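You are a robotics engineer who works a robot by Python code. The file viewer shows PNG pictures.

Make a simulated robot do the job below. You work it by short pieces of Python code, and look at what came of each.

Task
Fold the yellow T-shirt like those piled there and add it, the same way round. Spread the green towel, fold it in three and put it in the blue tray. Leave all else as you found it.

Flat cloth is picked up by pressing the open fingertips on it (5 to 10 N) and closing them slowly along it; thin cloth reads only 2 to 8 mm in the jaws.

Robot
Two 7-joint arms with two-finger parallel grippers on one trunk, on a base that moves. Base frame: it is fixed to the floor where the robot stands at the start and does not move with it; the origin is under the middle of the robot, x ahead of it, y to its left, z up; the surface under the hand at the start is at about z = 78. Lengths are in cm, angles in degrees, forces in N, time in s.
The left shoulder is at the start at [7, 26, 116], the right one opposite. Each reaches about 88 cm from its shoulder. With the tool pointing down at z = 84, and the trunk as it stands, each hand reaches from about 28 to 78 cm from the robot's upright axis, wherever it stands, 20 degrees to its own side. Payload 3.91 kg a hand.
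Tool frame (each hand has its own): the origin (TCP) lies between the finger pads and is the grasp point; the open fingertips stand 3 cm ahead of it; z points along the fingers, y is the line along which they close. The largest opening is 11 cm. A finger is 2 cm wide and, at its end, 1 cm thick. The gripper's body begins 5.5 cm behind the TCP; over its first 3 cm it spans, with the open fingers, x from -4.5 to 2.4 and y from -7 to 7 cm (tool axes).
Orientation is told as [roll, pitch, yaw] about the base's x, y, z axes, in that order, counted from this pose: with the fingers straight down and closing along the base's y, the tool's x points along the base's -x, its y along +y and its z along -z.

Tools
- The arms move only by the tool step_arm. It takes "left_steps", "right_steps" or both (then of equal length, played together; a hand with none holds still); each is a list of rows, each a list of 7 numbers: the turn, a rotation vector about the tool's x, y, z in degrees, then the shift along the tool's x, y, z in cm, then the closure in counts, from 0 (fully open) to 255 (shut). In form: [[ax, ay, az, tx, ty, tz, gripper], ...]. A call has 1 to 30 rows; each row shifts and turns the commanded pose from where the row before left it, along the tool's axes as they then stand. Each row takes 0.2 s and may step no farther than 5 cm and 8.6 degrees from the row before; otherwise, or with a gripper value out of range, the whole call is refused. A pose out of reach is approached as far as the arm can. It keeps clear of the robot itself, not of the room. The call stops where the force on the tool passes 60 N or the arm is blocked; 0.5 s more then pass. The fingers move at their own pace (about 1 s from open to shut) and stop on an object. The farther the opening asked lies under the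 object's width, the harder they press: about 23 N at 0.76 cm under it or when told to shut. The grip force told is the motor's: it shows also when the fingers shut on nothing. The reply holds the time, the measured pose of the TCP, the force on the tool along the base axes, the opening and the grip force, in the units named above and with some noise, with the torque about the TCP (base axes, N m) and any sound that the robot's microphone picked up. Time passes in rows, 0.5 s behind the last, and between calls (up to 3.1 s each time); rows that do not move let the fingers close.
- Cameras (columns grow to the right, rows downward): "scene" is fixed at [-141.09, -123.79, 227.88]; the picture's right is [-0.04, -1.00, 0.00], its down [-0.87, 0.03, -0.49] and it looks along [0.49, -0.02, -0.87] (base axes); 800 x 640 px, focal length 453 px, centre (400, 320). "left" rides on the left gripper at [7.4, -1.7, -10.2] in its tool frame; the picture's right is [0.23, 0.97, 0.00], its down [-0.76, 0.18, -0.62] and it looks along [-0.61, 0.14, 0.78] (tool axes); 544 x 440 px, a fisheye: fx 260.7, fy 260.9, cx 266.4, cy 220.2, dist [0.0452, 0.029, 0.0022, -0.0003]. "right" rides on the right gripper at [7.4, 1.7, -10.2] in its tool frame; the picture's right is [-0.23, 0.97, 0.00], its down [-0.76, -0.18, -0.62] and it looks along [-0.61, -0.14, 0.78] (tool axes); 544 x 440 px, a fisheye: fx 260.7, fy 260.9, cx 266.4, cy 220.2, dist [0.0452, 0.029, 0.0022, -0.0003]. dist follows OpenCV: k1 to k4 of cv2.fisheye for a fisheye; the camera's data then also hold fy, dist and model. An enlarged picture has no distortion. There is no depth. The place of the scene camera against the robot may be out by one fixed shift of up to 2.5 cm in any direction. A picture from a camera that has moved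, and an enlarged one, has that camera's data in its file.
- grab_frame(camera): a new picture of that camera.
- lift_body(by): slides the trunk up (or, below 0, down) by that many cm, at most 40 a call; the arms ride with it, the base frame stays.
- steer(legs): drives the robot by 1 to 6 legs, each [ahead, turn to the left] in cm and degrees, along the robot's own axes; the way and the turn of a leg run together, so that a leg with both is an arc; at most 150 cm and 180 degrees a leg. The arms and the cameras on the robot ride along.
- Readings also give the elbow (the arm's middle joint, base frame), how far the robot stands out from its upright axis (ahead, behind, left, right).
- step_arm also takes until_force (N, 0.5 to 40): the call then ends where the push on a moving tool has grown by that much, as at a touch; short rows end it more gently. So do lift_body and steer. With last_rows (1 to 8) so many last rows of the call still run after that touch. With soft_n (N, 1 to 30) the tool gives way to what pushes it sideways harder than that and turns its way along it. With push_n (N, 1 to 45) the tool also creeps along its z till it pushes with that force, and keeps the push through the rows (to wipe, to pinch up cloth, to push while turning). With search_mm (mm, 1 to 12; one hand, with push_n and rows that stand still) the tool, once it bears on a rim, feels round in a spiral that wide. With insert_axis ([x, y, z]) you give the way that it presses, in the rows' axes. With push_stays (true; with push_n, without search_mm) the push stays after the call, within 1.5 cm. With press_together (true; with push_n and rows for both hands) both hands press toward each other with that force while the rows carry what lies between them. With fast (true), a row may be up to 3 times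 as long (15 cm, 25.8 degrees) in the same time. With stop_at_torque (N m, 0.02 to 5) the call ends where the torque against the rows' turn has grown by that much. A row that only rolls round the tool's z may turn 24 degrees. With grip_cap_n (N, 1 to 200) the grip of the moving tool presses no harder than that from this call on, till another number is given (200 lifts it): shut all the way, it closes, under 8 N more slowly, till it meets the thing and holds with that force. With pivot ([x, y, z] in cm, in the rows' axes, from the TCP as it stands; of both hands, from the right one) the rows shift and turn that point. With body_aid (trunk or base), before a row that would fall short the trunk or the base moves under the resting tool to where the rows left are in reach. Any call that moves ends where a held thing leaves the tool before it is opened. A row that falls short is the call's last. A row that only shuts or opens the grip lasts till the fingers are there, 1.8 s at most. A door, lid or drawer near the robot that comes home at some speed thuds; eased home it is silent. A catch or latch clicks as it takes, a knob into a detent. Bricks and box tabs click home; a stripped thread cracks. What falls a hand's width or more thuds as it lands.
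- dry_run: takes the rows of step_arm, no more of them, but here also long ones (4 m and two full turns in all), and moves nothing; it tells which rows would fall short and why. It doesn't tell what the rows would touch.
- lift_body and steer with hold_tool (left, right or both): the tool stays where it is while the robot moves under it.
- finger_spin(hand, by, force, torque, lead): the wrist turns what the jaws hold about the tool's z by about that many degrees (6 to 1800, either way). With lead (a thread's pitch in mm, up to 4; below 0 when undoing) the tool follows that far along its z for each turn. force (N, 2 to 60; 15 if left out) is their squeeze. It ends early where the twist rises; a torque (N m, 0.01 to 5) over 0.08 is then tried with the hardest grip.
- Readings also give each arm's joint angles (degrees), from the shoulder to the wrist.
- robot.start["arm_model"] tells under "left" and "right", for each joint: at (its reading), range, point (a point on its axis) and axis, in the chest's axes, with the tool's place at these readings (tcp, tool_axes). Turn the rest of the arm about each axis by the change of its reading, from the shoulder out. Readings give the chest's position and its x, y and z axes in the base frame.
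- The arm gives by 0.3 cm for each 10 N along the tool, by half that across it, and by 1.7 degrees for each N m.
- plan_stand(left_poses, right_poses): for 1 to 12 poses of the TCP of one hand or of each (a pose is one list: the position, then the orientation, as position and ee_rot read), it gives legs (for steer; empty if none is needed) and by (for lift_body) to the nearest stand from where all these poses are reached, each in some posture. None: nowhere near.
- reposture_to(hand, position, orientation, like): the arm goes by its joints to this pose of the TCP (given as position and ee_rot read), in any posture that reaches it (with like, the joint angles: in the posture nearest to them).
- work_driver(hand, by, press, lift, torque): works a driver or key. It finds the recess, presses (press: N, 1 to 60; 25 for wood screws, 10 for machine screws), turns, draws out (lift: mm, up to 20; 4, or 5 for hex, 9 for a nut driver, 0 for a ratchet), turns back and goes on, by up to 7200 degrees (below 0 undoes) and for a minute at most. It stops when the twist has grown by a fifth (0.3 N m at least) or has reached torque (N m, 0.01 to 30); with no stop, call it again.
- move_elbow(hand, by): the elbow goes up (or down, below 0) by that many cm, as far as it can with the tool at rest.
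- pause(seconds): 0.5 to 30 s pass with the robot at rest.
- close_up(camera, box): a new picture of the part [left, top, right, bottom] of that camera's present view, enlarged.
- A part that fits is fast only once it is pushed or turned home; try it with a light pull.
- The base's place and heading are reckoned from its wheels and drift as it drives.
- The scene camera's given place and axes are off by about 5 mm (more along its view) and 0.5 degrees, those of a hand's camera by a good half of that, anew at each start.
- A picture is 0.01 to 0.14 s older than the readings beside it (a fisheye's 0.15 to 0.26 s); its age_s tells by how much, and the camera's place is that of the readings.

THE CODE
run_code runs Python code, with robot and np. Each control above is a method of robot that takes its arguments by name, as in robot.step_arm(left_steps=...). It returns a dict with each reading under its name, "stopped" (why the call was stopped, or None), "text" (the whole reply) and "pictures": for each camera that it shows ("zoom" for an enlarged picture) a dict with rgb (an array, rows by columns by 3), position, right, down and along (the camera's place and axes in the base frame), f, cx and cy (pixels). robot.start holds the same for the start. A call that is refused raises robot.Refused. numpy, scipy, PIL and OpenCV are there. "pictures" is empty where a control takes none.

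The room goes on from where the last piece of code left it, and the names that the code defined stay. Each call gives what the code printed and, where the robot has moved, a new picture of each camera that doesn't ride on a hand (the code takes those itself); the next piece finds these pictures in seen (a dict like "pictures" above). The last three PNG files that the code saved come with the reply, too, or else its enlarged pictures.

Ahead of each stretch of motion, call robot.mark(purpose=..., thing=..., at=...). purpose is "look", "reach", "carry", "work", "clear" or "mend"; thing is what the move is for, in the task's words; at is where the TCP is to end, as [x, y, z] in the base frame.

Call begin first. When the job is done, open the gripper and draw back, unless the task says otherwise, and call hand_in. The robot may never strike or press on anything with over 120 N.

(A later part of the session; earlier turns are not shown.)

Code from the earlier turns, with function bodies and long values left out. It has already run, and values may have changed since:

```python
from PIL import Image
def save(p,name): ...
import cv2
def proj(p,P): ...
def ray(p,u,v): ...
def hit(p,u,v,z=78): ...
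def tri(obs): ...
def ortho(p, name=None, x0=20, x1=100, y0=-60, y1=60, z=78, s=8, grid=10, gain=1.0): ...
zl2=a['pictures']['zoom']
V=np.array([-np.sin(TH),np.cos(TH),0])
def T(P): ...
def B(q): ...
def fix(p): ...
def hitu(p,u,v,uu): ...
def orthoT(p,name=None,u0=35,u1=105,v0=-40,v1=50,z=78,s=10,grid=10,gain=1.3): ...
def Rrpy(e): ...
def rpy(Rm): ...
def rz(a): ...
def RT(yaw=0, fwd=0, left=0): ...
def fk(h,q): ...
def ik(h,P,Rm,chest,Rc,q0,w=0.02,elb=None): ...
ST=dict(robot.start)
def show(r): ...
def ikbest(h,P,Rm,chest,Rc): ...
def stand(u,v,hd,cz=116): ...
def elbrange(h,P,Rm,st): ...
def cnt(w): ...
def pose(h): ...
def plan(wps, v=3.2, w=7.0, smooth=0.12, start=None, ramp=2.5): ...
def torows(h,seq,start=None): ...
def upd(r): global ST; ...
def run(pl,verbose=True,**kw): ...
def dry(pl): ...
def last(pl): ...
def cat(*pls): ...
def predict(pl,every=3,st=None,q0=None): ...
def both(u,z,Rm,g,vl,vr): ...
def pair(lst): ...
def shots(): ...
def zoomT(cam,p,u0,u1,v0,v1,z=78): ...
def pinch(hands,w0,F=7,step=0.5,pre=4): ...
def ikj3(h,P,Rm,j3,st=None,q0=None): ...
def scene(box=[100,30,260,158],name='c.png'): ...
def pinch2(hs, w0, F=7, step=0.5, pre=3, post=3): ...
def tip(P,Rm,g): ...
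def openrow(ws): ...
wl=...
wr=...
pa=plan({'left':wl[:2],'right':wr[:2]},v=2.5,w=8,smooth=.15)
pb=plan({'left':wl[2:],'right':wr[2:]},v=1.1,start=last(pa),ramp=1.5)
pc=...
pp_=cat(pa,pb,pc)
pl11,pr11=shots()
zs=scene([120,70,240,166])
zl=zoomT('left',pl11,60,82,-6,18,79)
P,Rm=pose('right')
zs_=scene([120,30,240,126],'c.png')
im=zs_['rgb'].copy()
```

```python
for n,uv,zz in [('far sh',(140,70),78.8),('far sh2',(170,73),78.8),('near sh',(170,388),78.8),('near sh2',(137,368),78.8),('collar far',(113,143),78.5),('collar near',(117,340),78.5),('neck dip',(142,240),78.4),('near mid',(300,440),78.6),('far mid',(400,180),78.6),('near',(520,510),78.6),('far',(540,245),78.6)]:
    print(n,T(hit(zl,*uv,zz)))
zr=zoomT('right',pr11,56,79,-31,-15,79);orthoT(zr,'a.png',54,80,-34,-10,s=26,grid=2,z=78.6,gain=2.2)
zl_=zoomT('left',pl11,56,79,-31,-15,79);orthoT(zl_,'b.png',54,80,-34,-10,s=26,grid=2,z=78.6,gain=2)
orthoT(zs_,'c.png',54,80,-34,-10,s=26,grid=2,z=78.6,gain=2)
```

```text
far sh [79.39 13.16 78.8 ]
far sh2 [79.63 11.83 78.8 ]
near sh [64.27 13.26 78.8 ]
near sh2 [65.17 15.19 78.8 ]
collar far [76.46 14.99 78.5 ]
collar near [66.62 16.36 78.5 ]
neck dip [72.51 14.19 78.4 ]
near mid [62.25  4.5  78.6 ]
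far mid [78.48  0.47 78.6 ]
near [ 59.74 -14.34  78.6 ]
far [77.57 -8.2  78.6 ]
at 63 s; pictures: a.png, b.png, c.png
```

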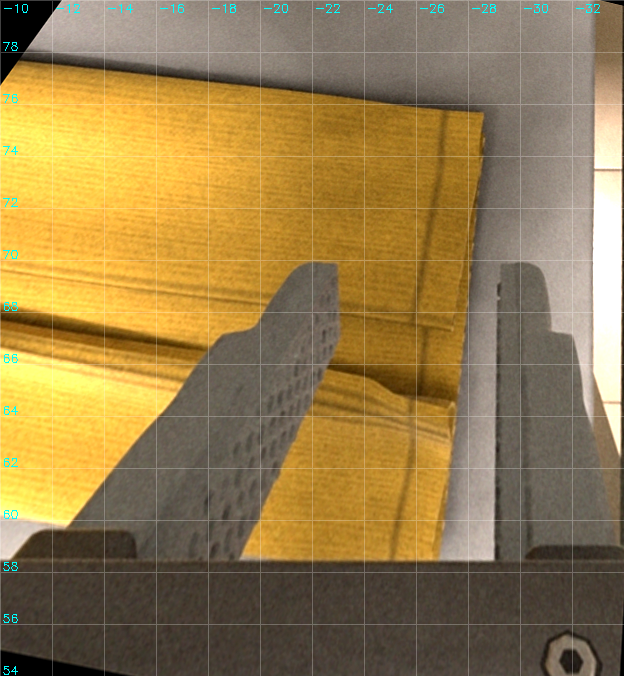

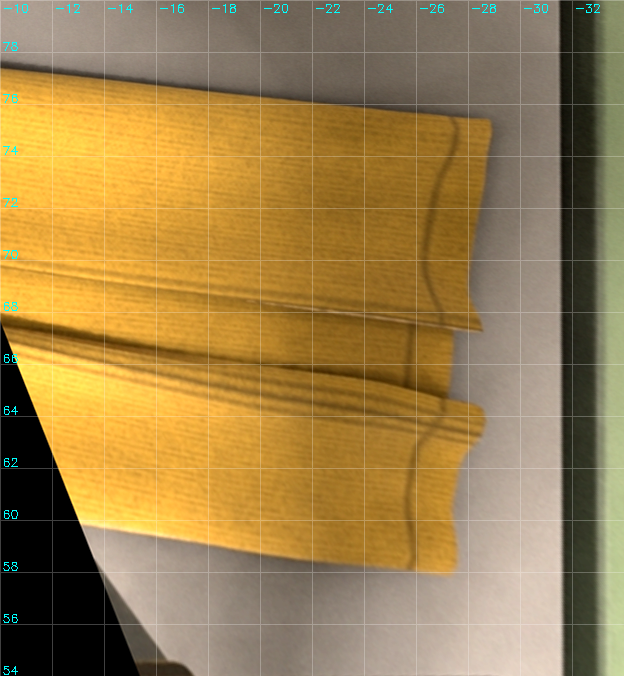

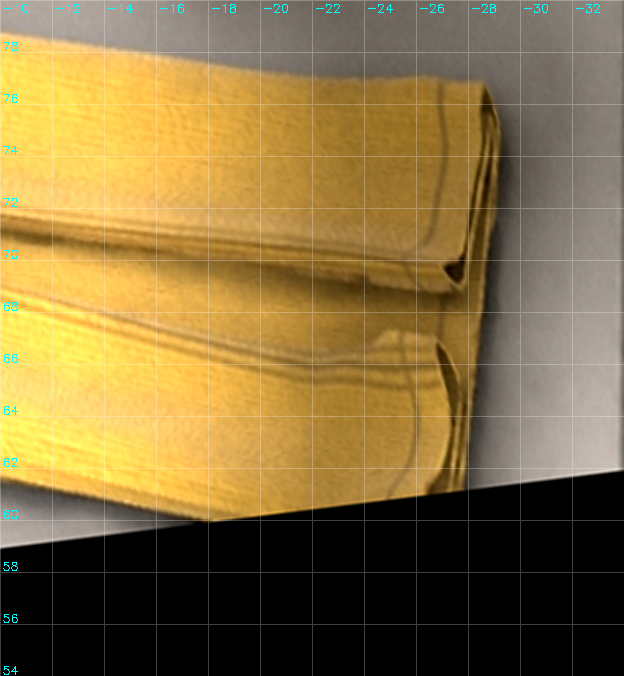

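```python
O=np.array([66.85,-27.55]);ANG=6.1
ax=np.array([np.sin(np.radians(ANG)),np.cos(np.radians(ANG))]);cx=np.array([ax[1],-ax[0]])
def S(s,c,z): p=O+s*ax+c*cx;return [p[0],p[1],z]
def RS(fwd=0,left=0,yaw=180): return rz(-ANG)@RT(yaw,fwd,left)
for fl,fr in [(5,0),(10,0),(15,0),(20,0),(25,0),(15,5),(20,8),(25,10)]:
    pl_=plan({'left':[tip(S(17,-6.9,86),RS(fl),3.6)],'right':[tip(S(17,6.9,86),RS(fr),3.6)]})
    print(fl,fr,end=' ');dry(pl_)
q0=np.array([100,0,-120,80,-60,10,0.]);
for hd in (-8.6,-13,-17,-21):
    st=stand(10.2,0.3,hd,114)
    P,Rm,_=tip(S(2.8,-6.9,78.4),RS(15),0);a_=ikj3('left',B(P),Rm,-110,st,q0)
    P,Rm,_=tip(S(2.8,6.9,78.4),RS(0),0);b_=ikj3('right',B(P),Rm,-120,st,q0)
    print(hd,a_,b_)
for hd in (4,8,12,16):
    st=stand(10.2,0.3,hd,114)
    P,Rm,_=tip(S(37.7,-6.9,81.5),RS(30,-20),0);a_=ikj3('left',B(P),Rm,-130,st,q0)
    P,Rm,_=tip(S(37.7,6.9,81.5),RS(15,-20),0);b_=ikj3('right',B(P),Rm,-110,st,q0)
    print(hd,a_,b_)
```

```text
5 0 7 rows: left hand would fall short: row 6 (row 6: the arm would meet the other arm; short by 0.8 cm and 1.0 degrees; another posture of the arm reaches the last pose; with body_aid the robot looks for a place from which the rows are in reach)
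right hand would fall short: row 6 (row 6: the arm would meet the other arm; short by 1.4 cm and 1.0 degrees; another posture of the arm reaches the last pose; with body_aid the robot looks for a place from which the rows are in reach)
10 0 7 rows: right hand would fall short: row 6 (row 6: the arm would meet the other arm; short by 2.0 cm and 1.0 degrees; another posture of the arm reaches the last pose; with body_aid the robot looks for a place from which the rows are in reach)
15 0 7 rows: every row is in reach
20 0 7 rows: right hand would fall short: row 7 (row 7: the arm would meet the other arm; short by 1.2 cm and 1.0 degrees; another posture of the arm reaches the last pose; with body_aid the robot looks for a place from which the rows are in reach)
25 0 7 rows: right hand would fall short: row 7 (row 7: the arm would meet the other arm; short by 1.2 cm and 1.0 degrees; another posture of the arm reaches the last pose; with body_aid the robot looks for a place from which the rows are in reach)
15 5 7 rows: every row is in reach
20 8 7 rows: every row is in reach
25 10 7 rows: every row is in reach
-8.6 (array([ 80., -23., -89.,  54., -84., -25., -12.]), np.float64(2.2), array([ 51.,   3., 108.])) (array([  92.,    2., -120.,   41.,  -70.,   23.,  -49.]), np.float64(0.0), array([ 51., -31., 114.]))
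-13 (array([  89.,  -23., -107.,   58.,  -75.,   -7.,   -1.]), np.float64(0.0), array([ 52.,  -1., 113.])) (array([  89.,  -11., -133.,   23.,  -69.,   38.,  -55.]), np.float64(0.1), array([ 49., -25., 111.]))
-17 (array([  92.,  -18., -110.,   66.,  -73.,   -5.,    6.]), np.float64(0.0), array([ 54.,  -1., 114.])) (array([  90.,  -17., -147.,   25.,  -56.,   49.,  -43.]), np.float64(0.6), array([ 47., -25., 111.]))
-21 (array([  92.,  -13., -110.,   72.,  -74.,   -7.,   11.]), np.float64(0.0), array([ 56.,  -1., 114.])) (array([  90.,  -21., -147.,   25.,  -55.,   49.,  -42.]), np.float64(2.2), array([ 45., -25., 111.]))
4 (array([ 103.,   22., -130.,  115.,  -25.,  -25.,  -25.]), np.float64(0.0), array([ 50.,  41., 120.])) (array([  90.,  -23., -113.,   32.,  -84.,   -2.,  -22.]), np.float64(7.9), array([ 51.,  -5., 113.]))
8 (array([ 103.,   17., -130.,  111.,  -23.,  -22.,  -25.]), np.float64(0.0), array([ 48.,  41., 120.])) (array([  91.,  -23., -121.,   30.,  -84.,    6.,  -21.]), np.float64(5.8), array([ 52.,  -3., 113.]))
12 (array([ 103.,   11., -130.,  107.,  -22.,  -19.,  -26.]), np.float64(0.0), array([ 47.,  40., 121.])) (array([  94.,  -23., -140.,   33.,  -77.,   24.,  -13.]), np.float64(3.7), array([ 52.,  -0., 114.]))
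16 (array([ 103.,    6., -130.,  103.,  -21.,  -16.,  -27.]), np.float64(0.0), array([ 45.,  39., 121.])) (array([  92.,  -23., -147.,   27.,  -77.,   32.,  -14.]), np.float64(1.5), array([ 52.,   2., 112.]))
at 63 s; pictures: scene
```

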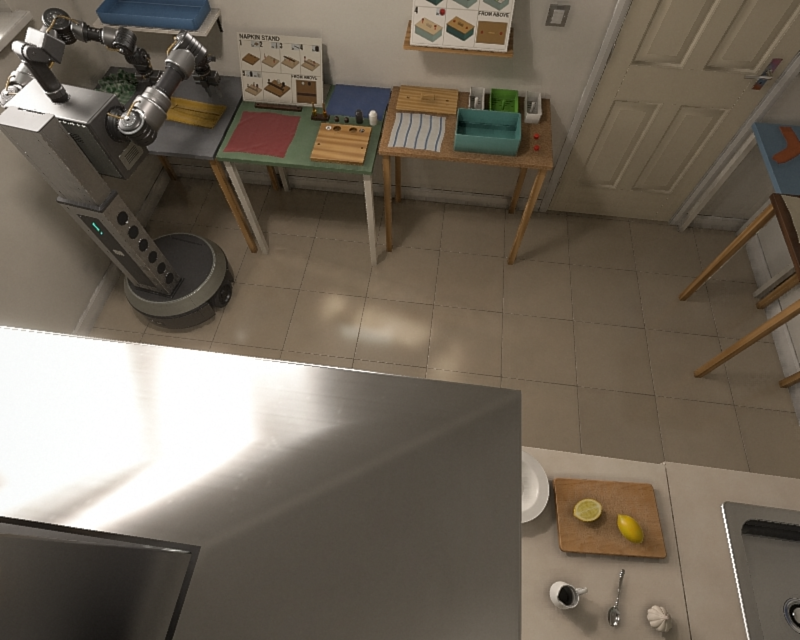

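```python
def test(st,s,z,fl,fr,ll,lr,j3l=-125):
    P,Rm,_=tip(S(s,-6.9,z),RS(fl,ll),0);a_=ikj3('left',B(P),Rm,j3l,st,q0)
    P,Rm,_=tip(S(s,6.9,z),RS(fr,lr),0);b_=ikj3('right',B(P),Rm,-120,st,q0)
    return 'L %s e%.1f elb%s | R %s e%.1f elb%s'%(a_[0].astype(int),a_[1],a_[2].astype(int),b_[0].astype(int),b_[1],b_[2].astype(int))
for bu in (15,18):
    for hd in (-14,-17,-20): print(bu,hd,'pick',test(stand(bu,-1,hd,114),2.8,78.4,15,5,0,0,-105))
    for s_ in (14,18,22):
        for hd in (-17,8,12): print(bu,hd,'mid',s_,test(stand(bu,-1,hd,114),s_,90,28,18,0,0,-110))
    for hd in (8,12,16): print(bu,hd,'rel',test(stand(bu,-1,hd,114),37.7,81.5,22,14,-10,-10))
```

```text
15 -14 pick L [  89  -20 -105   73  -79  -11   12] e0.0 elb[ 58  -1 113] | R [  96    4 -120   66  -62   13  -32] e0.0 elb[ 52 -37 116]
15 -17 pick L [  90  -17 -105   77  -79  -11   16] e0.0 elb[ 59  -2 113] | R [  95   -2 -120   60  -63   15  -35] e0.0 elb[ 51 -35 116]
15 -20 pick L [  90  -13 -105   81  -80  -12   19] e0.0 elb[ 60  -2 113] | R [  94   -7 -120   53  -64   17  -39] e0.0 elb[ 50 -34 115]
15 -17 mid 14 L [ 113   -7 -110  117  -79  -10   43] e0.0 elb[ 60   5 128] | R [ 111  -10 -120   75  -58   11  -13] e0.0 elb[ 50 -29 126]
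15 8 mid 14 L [102 -23 -95  92 -84 -17  11] e1.7 elb[ 53  13 121] | R [ 114   24 -120  107  -66   -3    4] e0.0 elb[ 60 -34 127]
15 12 mid 14 L [ 99 -23 -92  91 -84 -20   6] e3.6 elb[ 53  16 119] | R [ 114   30 -120  111  -69   -4    6] e0.0 elb[ 62 -35 127]
15 -17 mid 18 L [ 113   -2 -110  124  -80  -12   46] e0.0 elb[ 62   8 128] | R [ 111  -16 -120   69  -58   13  -12] e0.0 elb[ 50 -26 125]
15 8 mid 18 L [ 115  -23 -109   99  -67   -8   19] e0.0 elb[ 51  13 128] | R [ 114   18 -120  103  -66   -1    6] e0.0 elb[ 61 -30 127]
15 12 mid 18 L [101 -23 -95  93 -84 -18   8] e0.4 elb[ 52  16 120] | R [ 114   24 -120  107  -68   -3    9] e0.0 elb[ 62 -31 127]
15 -17 mid 22 L [ 112    3 -110  131  -82  -14   47] e0.0 elb[ 63  11 127] | R [ 110  -22 -120   62  -60   16  -13] e0.0 elb[ 50 -21 124]
15 8 mid 22 L [ 115  -17 -110  106  -66  -11   19] e0.0 elb[ 52  16 128] | R [ 113   12 -120   98  -65    1    8] e0.0 elb[ 61 -26 127]
15 12 mid 22 L [ 116  -21 -110  102  -64   -9   15] e0.0 elb[ 50  17 128] | R [ 114   18 -120  103  -67   -1   11] e0.0 elb[ 63 -27 127]
15 8 rel L [ 106   12 -125  117  -43  -20   -8] e0.0 elb[ 54  36 122] | R [  92  -23 -117   34  -81    7  -17] e0.6 elb[ 57  -4 114]
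15 12 rel L [ 106    7 -125  113  -41  -18  -10] e0.0 elb[ 52  36 123] | R [  95  -17 -120   45  -78   10   -8] e0.0 elb[ 59  -4 115]
15 16 rel L [ 106    3 -125  109  -39  -15  -13] e0.0 elb[ 50  35 123] | R [  97   -9 -120   56  -77    8   -1] e0.0 elb[ 62  -5 117]
18 -14 pick L [  90  -22 -105   78  -80  -11   18] e0.0 elb[ 60  -2 113] | R [  97    7 -120   77  -61    9  -26] e0.0 elb[ 55 -39 117]
18 -17 pick L [  90  -18 -105   82  -81  -12   22] e0.0 elb[ 61  -3 113] | R [  97    3 -120   72  -61   11  -29] e0.0 elb[ 54 -38 117]
18 -20 pick L [  90  -15 -105   85  -81  -12   25] e0.0 elb[ 63  -3 113] | R [  96   -2 -120   67  -61   13  -32] e0.0 elb[ 52 -37 117]
18 -17 mid 14 L [ 115  -11 -110  121  -78   -9   50] e0.0 elb[ 62   3 129] | R [ 113   -8 -120   84  -56    8   -7] e0.0 elb[ 53 -31 127]
18 8 mid 14 L [104 -23 -95  98 -84 -16  18] e2.5 elb[ 56  13 122] | R [ 115   25 -120  114  -67   -4   10] e0.0 elb[ 63 -35 128]
18 12 mid 14 L [101 -23 -93  98 -84 -18  12] e4.2 elb[ 55  16 120] | R [ 116   30 -120  118  -69   -6   13] e0.0 elb[ 64 -35 127]
18 -17 mid 18 L [ 115   -6 -110  128  -80  -11   54] e0.0 elb[ 63   5 129] | R [ 113  -14 -120   79  -57   11   -5] e0.0 elb[ 53 -27 127]
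18 8 mid 18 L [ 111  -23 -103  104  -76  -12   23] e0.0 elb[ 55  13 126] | R [ 115   18 -120  110  -66   -2   13] e0.0 elb[ 63 -30 128]
18 12 mid 18 L [103 -23 -95 100 -84 -17  16] e1.1 elb[ 55  15 122] | R [ 115   24 -120  114  -68   -4   15] e0.0 elb[ 65 -31 128]
18 -17 mid 22 L [ 114   -1 -110  136  -82  -13   56] e0.0 elb[ 65   8 128] | R [ 113  -20 -120   73  -57   13   -5] e0.0 elb[ 53 -23 126]
18 8 mid 22 L [ 118  -19 -110  112  -66  -11   26] e0.0 elb[ 54  15 129] | R [ 115   12 -120  105  -65    0   14] e0.0 elb[ 64 -26 128]
18 12 mid 22 L [ 119  -23 -110  108  -63  -10   23] e0.0 elb[ 52  15 130] | R [ 115   18 -120  110  -67   -2   17] e0.0 elb[ 65 -27 128]
18 8 rel L [ 106   12 -125  123  -45  -25   -3] e0.0 elb[ 57  36 123] | R [  96  -21 -120   49  -78   10   -4] e0.0 elb[ 60  -5 116]
18 12 rel L [ 106    7 -125  119  -42  -22   -6] e0.0 elb[ 55  36 123] | R [  98  -14 -120   59  -77    9    2] e0.0 elb[ 63  -6 117]
18 16 rel L [ 107    3 -125  115  -40  -19   -8] e0.0 elb[ 53  36 123] | R [  99   -8 -120   67  -76    8    8] e0.0 elb[ 65  -6 118]
at 63 s; pictures: none, as the robot has not moved
```

```python
o,w=ray(zl2,135,258);print('bracket top',T(o+w*(-25-o@V)/(w@V)));o,w=ray(zl2,213,170);print('bracket foot',T(o+w*(-25-o@V)/(w@V)))
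robot.mark(purpose='reach',thing='yellow T-shirt',at=list(map(float,B(S(2.8,-6.9,81.4)))))
r=upd(robot.steer(legs=[[6,-6.5]],hold_tool='right'));show(r)
pa=plan({'left':[tip(S(10,-7.5,86),RS(14),3.6),tip(S(2.8,-6.9,82),RS(15),3.6)],'right':[tip(S(2.8,6.9,85),RS(5),3.6),tip(S(2.8,6.9,82),RS(5),3.6)]},v=3,smooth=.25)
dry(pa);predict(pa,4)
```

```text
bracket top [102.57 -25.   109.31]
bracket foot [103.14 -25.   100.63]
left T [72.65 -9.64 90.95] rot [-0.1, 9.9, 164.3] F [0.3, 0.0, -0.1] w 3.84 0.1 elbT [ 65.21  13.31 124.  ] q [107.1, 5.6, -112.6, 89.5, -69.8, 7.3, 2.5]
right T [ 71.55 -27.48  89.97] rot [0.0, 8.1, 170.5] F [0.1, -0.1, 0.3] w 3.77 0.1 elbT [ 49.99 -41.06 124.6 ] q [108.8, 9.4, -121.6, 84.5, -59.2, 14.0, -28.9]
t 65.4 stopped None base [15.87, -3.94, -24.6] chest [15.65, -3.69, 113.98] []
10 rows: every row is in reach
l 0 [ 71.7 -10.1  90.8] [ 107.    5. -112.   91.  -70.    7.    4.] err 0.0 elb [ 65.  13. 124.] wr [ 68. -10. 109.]
l 4 [ 63.  -15.1  89.3] [ 106.   -5. -109.   99.  -73.    1.   22.] err 0.0 elb [ 63.   7. 123.] wr [ 59. -15. 108.]
l 8 [ 59.5 -23.   85.4] [ 102.  -19. -112.   85.  -72.   -0.   23.] err 0.0 elb [ 59.  -1. 120.] wr [ 55. -22. 104.]
l 9 [ 59.5 -24.   84.9] [ 101.  -20. -112.   82.  -71.   -0.   22.] err 0.0 elb [ 58.  -2. 119.] wr [ 55. -23. 103.]
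r 0 [ 71.7 -27.3  89.8] [ 109.    9. -122.   84.  -59.   14.  -29.] err 0.0 elb [ 50. -41. 124.] wr [ 69. -27. 109.]
r 4 [ 73.2 -26.   88.4] [ 106.    4. -122.   76.  -60.   18.  -27.] err 0.0 elb [ 51. -38. 123.] wr [ 71. -26. 107.]
r 8 [ 73.7 -25.5  85.4] [ 102.    2. -124.   72.  -59.   17.  -27.] err 0.0 elb [ 52. -37. 120.] wr [ 72. -25. 104.]
r 9 [ 73.7 -25.5  85. ] [ 102.    2. -124.   71.  -59.   17.  -27.] err 0.0 elb [ 52. -37. 120.] wr [ 72. -25. 104.]
at 65 s; pictures: scene
```

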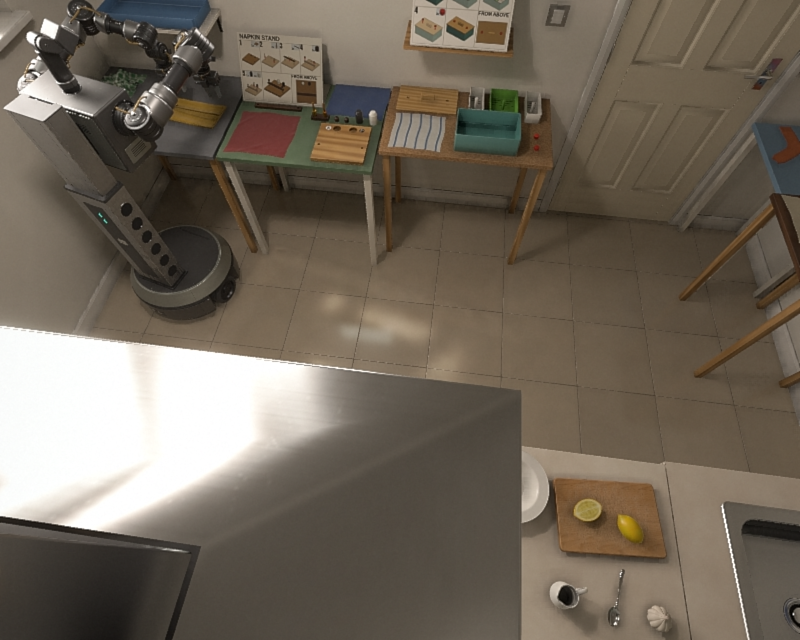

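```python
run(pa)
pl12,pr12=shots()
def marks(im,pts,u1,v1,s,name):
    im=im.copy()
    for p in pts: cv2.circle(im,(int((v1-p[1])*s),int((u1-p[0])*s)),3,(255,0,0),-1)
    Image.fromarray(im).save(name)
pts=[S(s_,c_,0) for c_ in (-6.9,6.9) for s_ in (0,1,4.6,5.6)]
marks(orthoT(pl12,None,54,80,-34,-10,s=26,grid=2,z=78.6,gain=2),pts,80,-10,26,'a.png')
marks(orthoT(pr12,None,54,80,-34,-10,s=26,grid=2,z=78.6,gain=2),pts,80,-10,26,'b.png')
zs=scene([140,50,260,146])
```

```text
left T [ 59.53 -23.94  84.91] rot [0.0, 14.7, 164.5] F [0.2, 0.2, 0.1] w 3.54 0.1 elbT [ 58.04  -2.35 120.  ] q [102.2, -20.8, -113.7, 82.7, -69.2, 1.2, 22.8]
right T [ 73.76 -25.52  84.94] rot [0.1, 4.9, 164.4] F [0.0, 0.0, 0.4] w 3.46 0.2 elbT [ 52.34 -36.83 120.1 ] q [101.8, 2.2, -123.4, 71.1, -59.7, 17.1, -27.6]
t 68.0 stopped None base [15.87, -3.94, -24.6] chest [15.65, -3.71, 114.0] [("left joints allow a turn about the tool's z of", [200.0, -150.0]), ("right joints allow a turn about the tool's z of", [210.0, -160.0])]
at 68 s; pictures: scene, a.png, b.png, c.png
```

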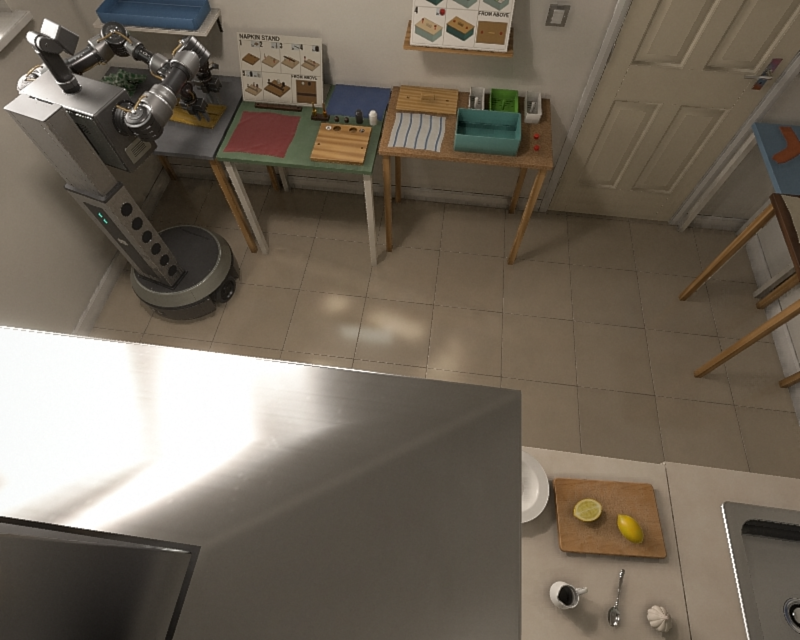

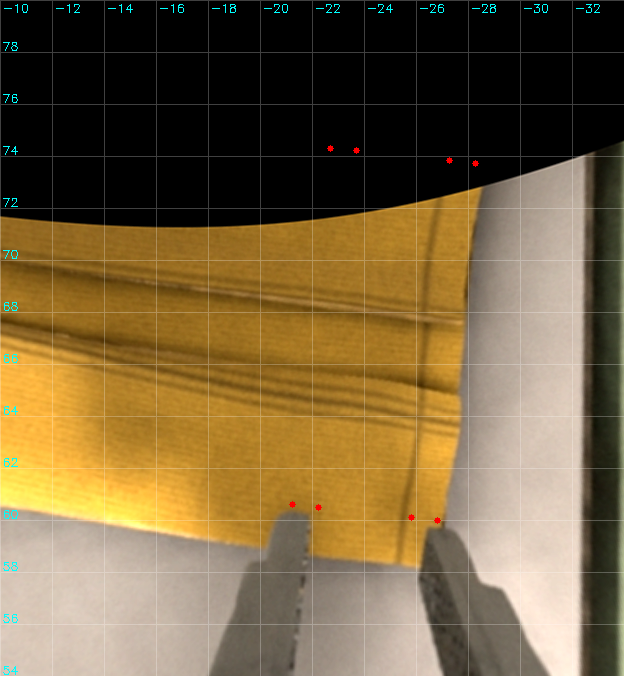

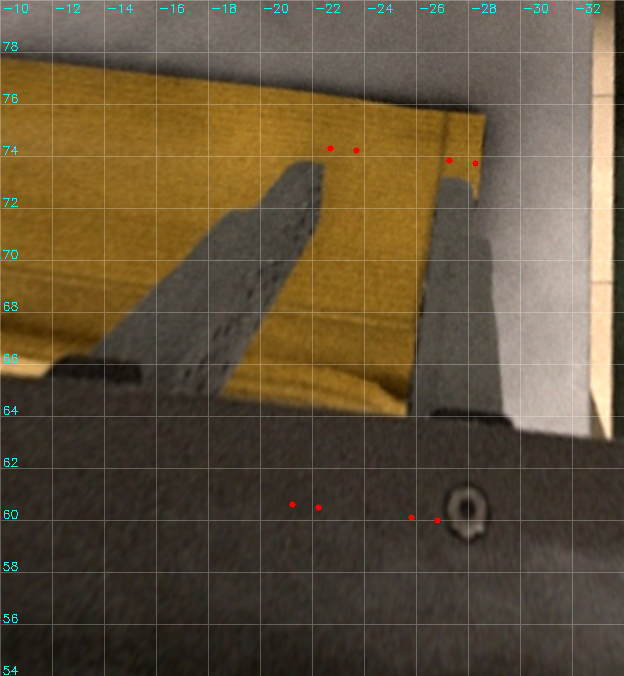

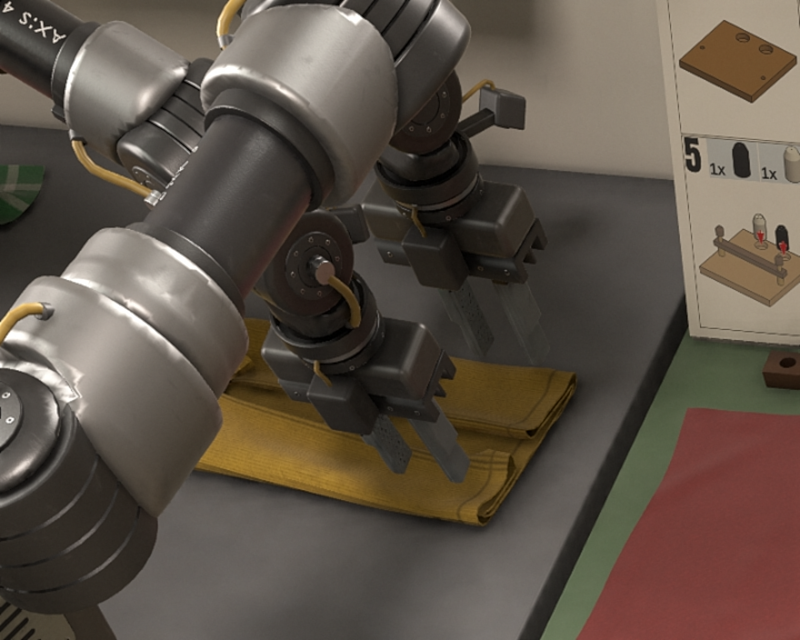

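```python
pa=plan({'left':[tip(S(2.7,-6.7,79.0),RS(15),3.6)],'right':[tip(S(2.7,6.9,78.8),RS(5),3.6)]},v=1.3)
dry(pa);run(pa)
d=[ax[0],ax[1],0]
pinch2({'left':d,'right':d},3.6,F=8,pre=4)
a=robot.close_up(camera='left',box=[185,90,345,250]);save(a['pictures']['zoom'],'a.png')
a=robot.close_up(camera='right',box=[180,100,340,260]);save(a['pictures']['zoom'],'b.png')
zs=scene([180,90,240,138])
```

```text
5 rows: every row is in reach
left T [ 59.76 -24.1   81.92] rot [-0.1, 15.3, 164.4] F [-0.1, -0.1, 0.8] w 3.54 0.1 elbT [ 57.76  -3.11 118.3 ] q [99.7, -22.3, -117.8, 80.6, -66.2, -0.3, 22.7]
right T [ 73.75 -25.5   81.81] rot [0.1, 4.9, 164.9] F [0.1, -0.5, 0.5] w 3.46 0.0 elbT [ 52.72 -36.66 117.9 ] q [98.5, 1.7, -124.5, 69.3, -57.9, 15.2, -28.6]
t 69.6 stopped None base [15.87, -3.94, -24.6] chest [15.66, -3.7, 113.98] [("left joints allow a turn about the tool's z of", [190.0, -150.0]), ("right joints allow a turn about the tool's z of", [210.0, -160.0])]
left T [ 60.02 -22.64  81.42] rot [0.4, 15.5, 164.7] F [-0.5, -1.9, 7.4] w 0.65 11.2 elbT [ 58.77  -1.83 118.1 ] q [99.2, -19.8, -118.0, 84.1, -65.6, -2.7, 23.8]
right T [ 73.94 -24.08  81.53] rot [-0.1, 5.3, 164.7] F [-0.2, -2.6, 8.5] w 0.72 12.2 elbT [ 52.95 -35.61 117.4 ] q [97.8, 0.1, -124.0, 68.0, -57.9, 14.9, -27.9]
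t 72.2 stopped None base [15.87, -3.94, -24.6] chest [15.52, -3.65, 113.98] [('left_mean force', [-0.36, -2.09, 7.59]), ('right_mean force', [-0.54, -2.58, 8.21]), ("left joints allow a turn about the tool's z of", [200.0, -150.0]), ("right joints allow a turn about the tool's z of", [210.0, -160.0])]
at 72 s; pictures: scene, a.png, b.png, c.png
```

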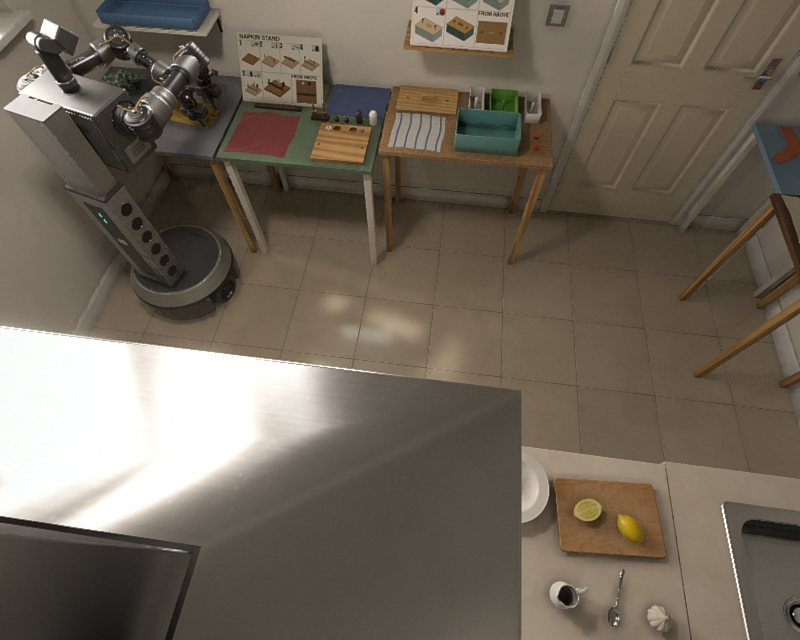

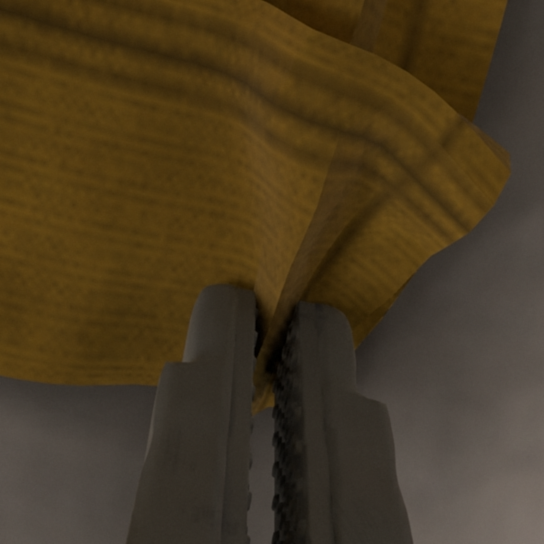

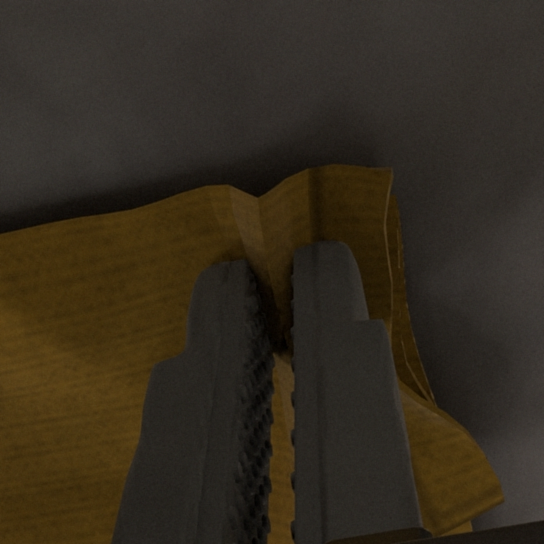

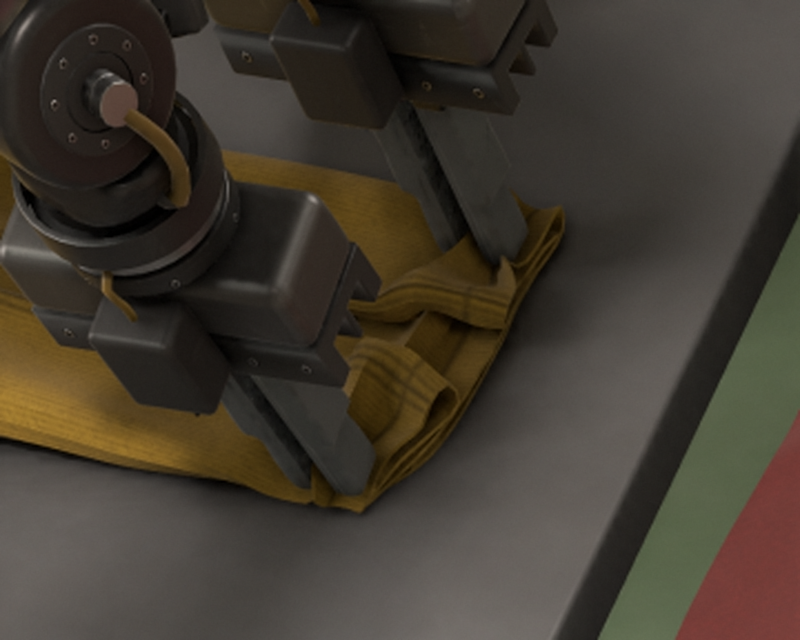

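```python
def basec(): b=ST['robot x, y, heading'];return np.array([b[0],b[1],0.])
def turned(wp,a):
    P=B(wp[0]);c=basec();return (list(T(rz(a)@(P-c)+c)),rz(a)@wp[1],wp[2])
def toS(Pt): d=np.array(Pt[:2])-O;return np.array([d@ax,d@cx,Pt[2]])
def tipS(wp): return toS(np.array(wp[0])+3*T(wp[1][:,2]))
midL=tip(S(21.6,-6.0,88.6),RS(22),0);midR=tip(S(21.6,7.5,88.6),RS(12),0)
sL,sR=turned(midL,-13),turned(midR,-13);eL,eR=turned(midL,13),turned(midR,13)
print([tipS(x) for x in (sL,sR,eL,eR)])
print('now',[toS(T(pose(h)[0]+3*pose(h)[1][:,2])) for h in ('left','right')])
pa=plan({'left':[tip(S(6.2,-6.7,83),RS(18),0),sL],'right':[tip(S(5.6,6.9,83),RS(8),0),sR]},v=1.6,smooth=.25)
dry(pa);predict(pa,4)
c=T(basec());st=stand(c[0],c[1],-15.3+26,114)
print(test(st,37.9,81.5,20,12,-12,-12));print(test(st,40.5,84,20,12,-12,-12));print(test(st,37.9,81.5,20,12,-18,-18))
```

```text
[array([10.99, -7.  , 88.6 ]), array([ 7.96,  6.15, 88.6 ]), array([32.16, -7.41, 88.6 ]), array([35.2 ,  5.75, 88.6 ])]
now [array([ 4.14, -6.51, 78.53]), array([ 4.21,  6.96, 78.54])]
10 rows: every row is in reach
l 0 [ 60.  -22.4  82. ] [ 100.  -20. -118.   85.  -66.   -3.   24.] err 0.0 elb [ 59.  -2. 119.] wr [ 55. -22. 100.]
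l 4 [ 59.9 -19.6  86.8] [ 106.  -15. -114.   96.  -69.   -4.   28.] err 0.0 elb [ 60.   1. 123.] wr [ 54. -19. 105.]
l 8 [ 60.  -15.9  90.9] [ 112.   -8. -112.  110.  -69.   -7.   24.] err 0.0 elb [ 61.   5. 127.] wr [ 53. -14. 109.]
l 9 [ 60.  -15.5  91.4] [ 113.   -8. -111.  111.  -68.   -8.   24.] err 0.0 elb [ 61.   5. 127.] wr [ 53. -13. 109.]
r 0 [ 73.9 -23.9  82.1] [  98.    0. -124.   69.  -58.   15.  -27.] err 0.0 elb [ 53. -36. 118.] wr [ 72. -24. 101.]
r 4 [ 73.8 -22.2  86.9] [ 103.    1. -120.   75.  -61.   13.  -21.] err 0.0 elb [ 52. -36. 121.] wr [ 71. -22. 106.]
r 8 [ 73.3 -20.3  91.1] [ 107.   -1. -116.   78.  -66.   11.   -8.] err 0.0 elb [ 52. -35. 124.] wr [ 70. -19. 110.]
r 9 [ 73.2 -20.1  91.5] [ 108.   -1. -116.   78.  -67.   10.   -6.] err 0.0 elb [ 52. -34. 124.] wr [ 69. -19. 110.]
L [ 106   11 -125  116  -40  -17  -11] e0.0 elb[ 53  37 122] | R [  92  -23 -120   33  -83   12  -15] e0.0 elb[ 58  -2 114]
L [ 109   16 -125  118  -40  -14  -13] e0.0 elb[ 52  40 125] | R [  95  -23 -117   36  -84   12  -14] e1.8 elb[ 58  -2 116]
L [ 104   16 -125  116  -34  -15  -18] e0.0 elb[ 53  40 121] | R [  94  -23 -124   38  -84   14  -11] e2.5 elb[ 58  -2 114]
at 72 s; pictures: scene
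```

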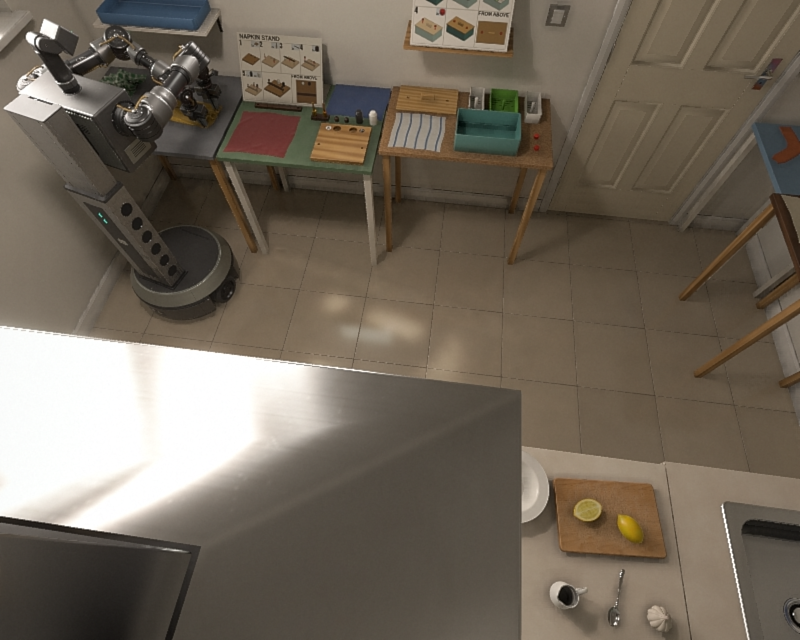

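```python
robot.mark(purpose='work',thing='yellow T-shirt',at=list(map(float,B(S(38,-6.5,84)))))
pa=plan({'left':[tip(S(7,-6.5,84),RS(18),0),tip(S(13,-6.5,89),RS(23),0),tip(S(21.5,-6.5,90.3),RS(26),0)],
         'right':[tip(S(7,6.95,84),RS(8),0),tip(S(13,6.95,89),RS(14),0),tip(S(21.5,6.95,90.3),RS(17),0)]},v=1.6,smooth=.25)
dry(pa);predict(pa,5)
print(test(st,21.5,90.3,26,17,0,0,-110))
```

```text
16 rows: every row is in reach
l 0 [ 60.  -22.4  82. ] [ 100.  -19. -118.   85.  -66.   -3.   24.] err 0.0 elb [ 59.  -2. 119.] wr [ 55. -22. 100.]
l 5 [ 60.3 -18.2  88.1] [ 108.  -14. -113.   99.  -70.   -4.   31.] err 0.0 elb [ 60.   2. 124.] wr [ 54. -18. 106.]
l 10 [ 60.8 -11.7  92. ] [ 114.   -6. -112.  116.  -73.   -7.   39.] err 0.0 elb [ 61.   6. 128.] wr [ 53. -11. 109.]
l 15 [61.4 -5.3 93. ] [ 116.    1. -113.  128.  -75.  -11.   44.] err 0.0 elb [ 62.  11. 130.] wr [ 53.  -4. 110.]
r 0 [ 74.  -23.8  82.1] [  98.    0. -124.   69.  -58.   15.  -27.] err 0.0 elb [ 53. -35. 118.] wr [ 72. -24. 101.]
r 5 [ 74.2 -19.7  88.2] [ 104.   -2. -119.   73.  -61.   13.  -21.] err 0.0 elb [ 52. -34. 122.] wr [ 71. -19. 107.]
r 10 [ 74.6 -13.2  92.1] [ 108.   -9. -116.   73.  -63.   11.  -15.] err 0.0 elb [ 52. -29. 124.] wr [ 70. -13. 111.]
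r 15 [75.2 -6.8 93.2] [ 109.  -18. -115.   66.  -64.   12.  -13.] err 0.0 elb [ 52. -23. 124.] wr [ 70.  -6. 111.]
L [ 118  -20 -110  105  -63   -7   18] e0.0 elb[ 52  16 129] | R [ 114   16 -120  104  -66    1   12] e0.0 elb[ 63 -27 128]
at 72 s; pictures: scene
```

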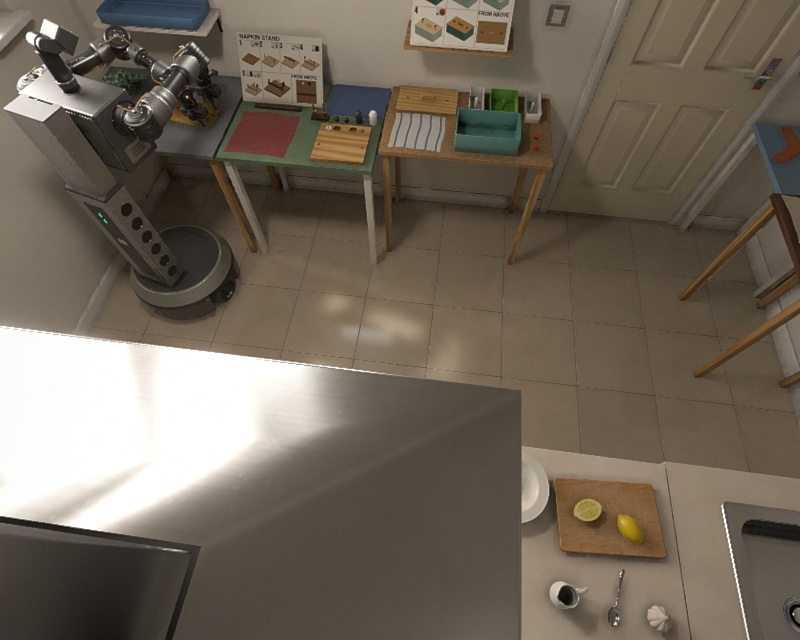

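```python
run(pa)
pl13,pr13=shots();save(pl13,'a.png');save(pr13,'b.png');zs=scene([120,30,240,126])
```

```text
left T [61.53 -5.23 92.75] rot [-0.3, 25.8, 164.5] F [0.1, -0.2, 0.0] w 0.49 22.5 elbT [ 61.81  10.53 130.5 ] q [117.9, 0.2, -115.6, 128.3, -71.5, -11.0, 43.8]
right T [75.26 -6.67 92.79] rot [0.2, 16.5, 164.7] F [0.2, -0.1, 0.3] w 0.6 10.4 elbT [ 52.34 -23.25 123.5 ] q [107.9, -17.8, -114.2, 64.8, -65.5, 11.9, -13.8]
t 75.9 stopped None base [15.87, -3.94, -24.6] chest [15.69, -3.67, 113.91] [("left joints allow a turn about the tool's z of", [210.0, -120.0]), ("right joints allow a turn about the tool's z of", [190.0, -80.0])]
at 76 s; pictures: scene, a.png, b.png, c.png
```

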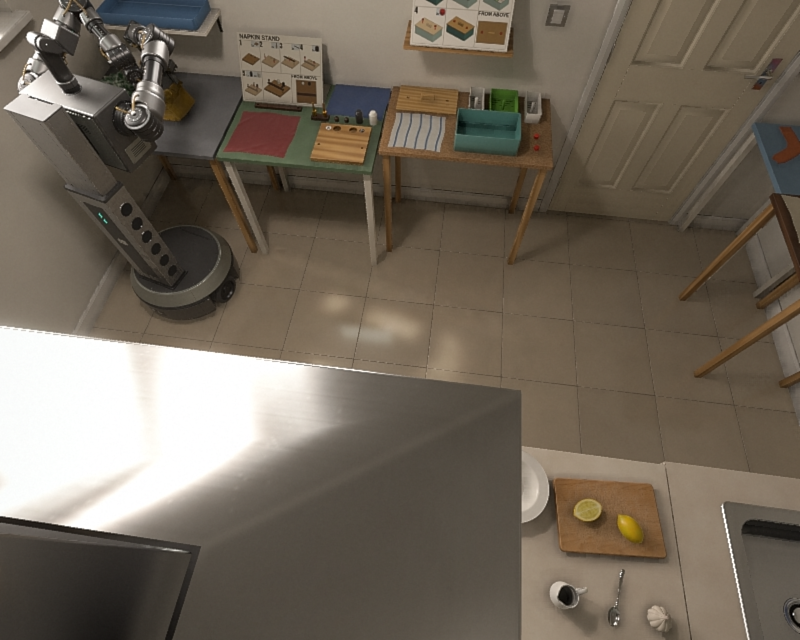

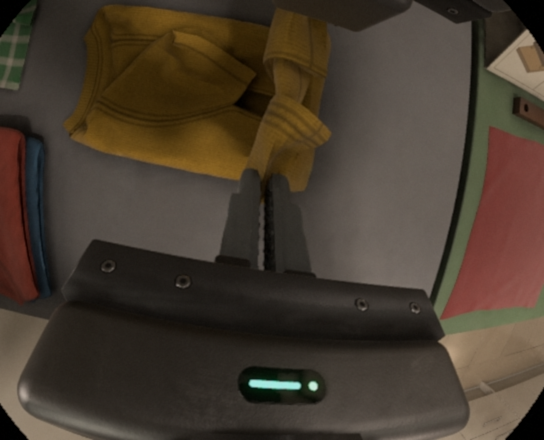

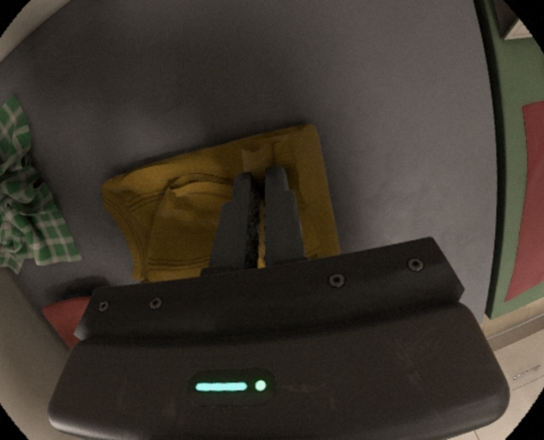

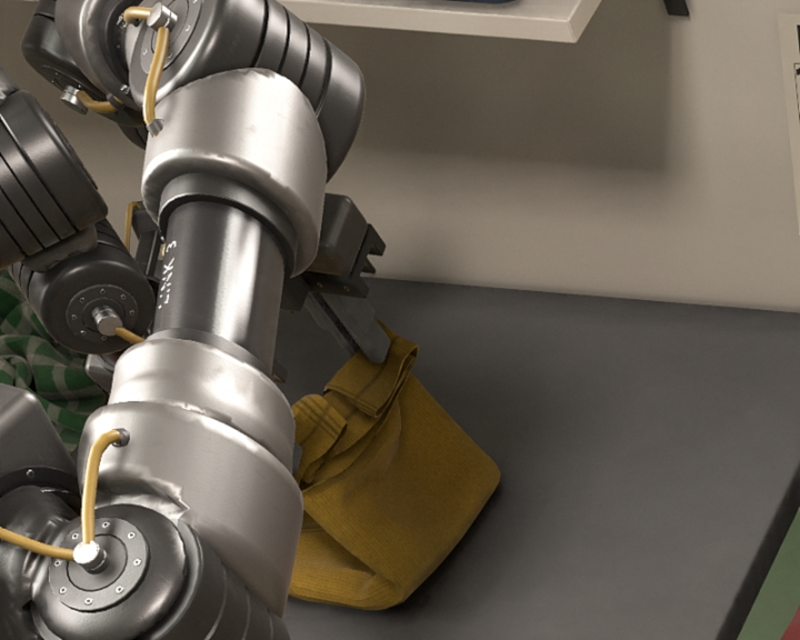

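```python
r=upd(robot.steer(legs=[[0,27]],hold_tool='both'));show(r)
pl14,pr14=shots()
orthoT(pl14,'a.png',55,85,-20,22,s=20,grid=2,z=78.6,gain=2);orthoT(pr14,'b.png',55,85,-20,22,s=20,grid=2,z=78.6,gain=2.5);zs=scene([140,60,220,124])
```

```text
left T [61.61 -4.58 92.77] rot [-0.6, 25.6, 165.4] F [0.3, -0.2, -0.3] w 0.49 23.1 elbT [ 51.27  16.71 128.1 ] q [115.9, -21.1, -109.0, 101.0, -64.6, -6.2, 14.7]
right T [75.41 -5.78 92.76] rot [-0.2, 16.5, 165.8] F [0.3, 0.1, 0.4] w 0.4 22.9 elbT [ 64.53 -27.13 125.9 ] q [111.0, 19.5, -114.9, 103.2, -71.0, -1.0, 9.4]
t 84.2 stopped None base [15.95, -3.51, 3.5] chest [15.68, -3.7, 114.01] []
at 85 s; pictures: scene, a.png, b.png, c.png
```

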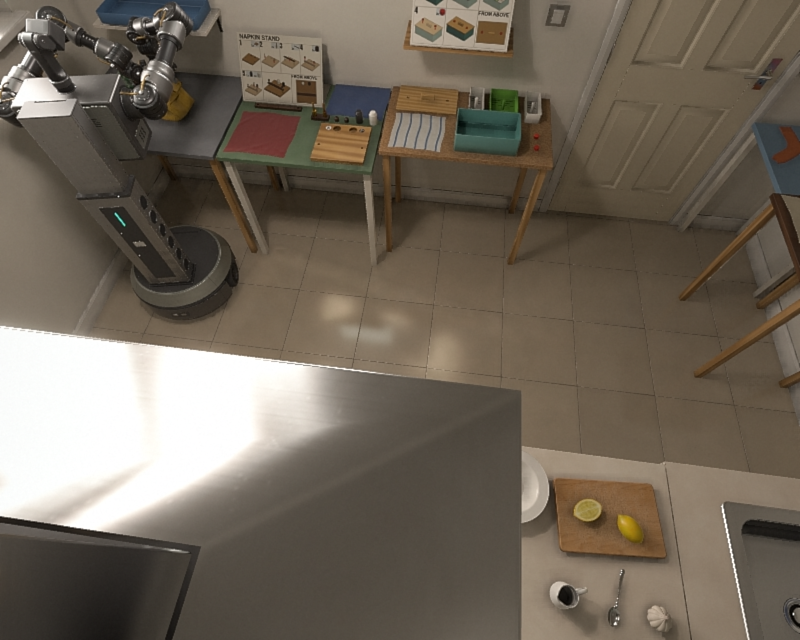

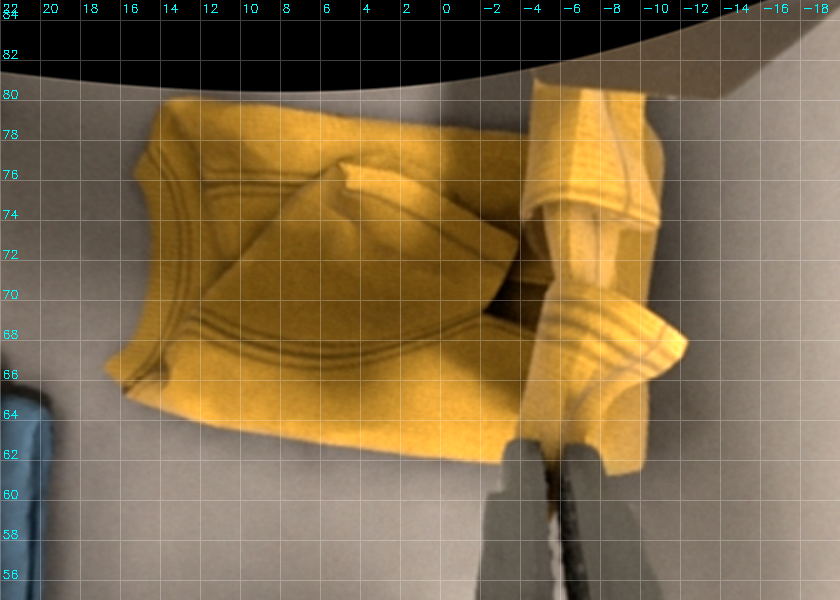

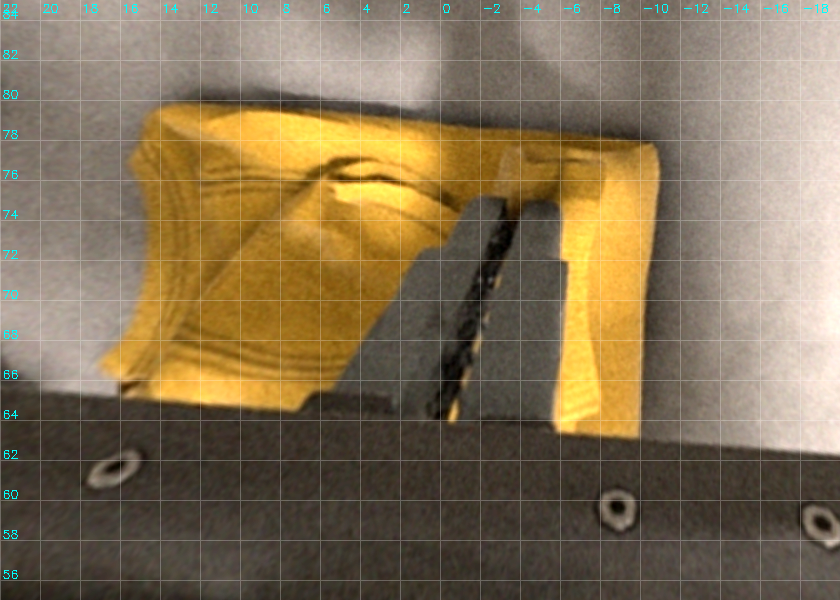

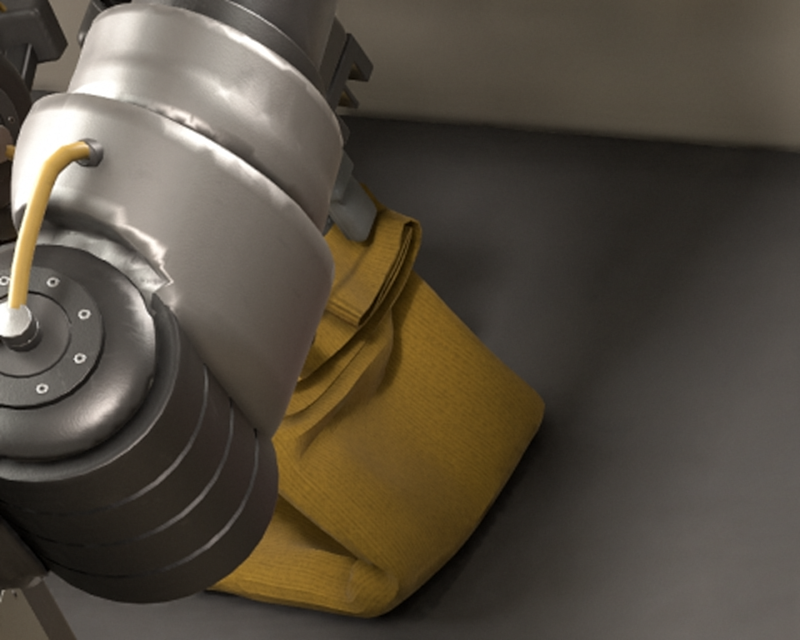

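```python
a=robot.close_up(camera='left',box=[190,0,400,220]);save(a['pictures']['zoom'],'a.png')
a=robot.close_up(camera='right',box=[200,100,360,260]);q=a['pictures']['zoom'];Image.fromarray(np.clip(q['rgb']*2.2,0,255).astype(np.uint8)).save('b.png')
zs=scene([155,80,205,125]);Image.fromarray(np.clip(zs['rgb']*1.8,0,255).astype(np.uint8)).save('c.png')
```

```text
at 85 s; pictures: a.png, b.png, c.png
```

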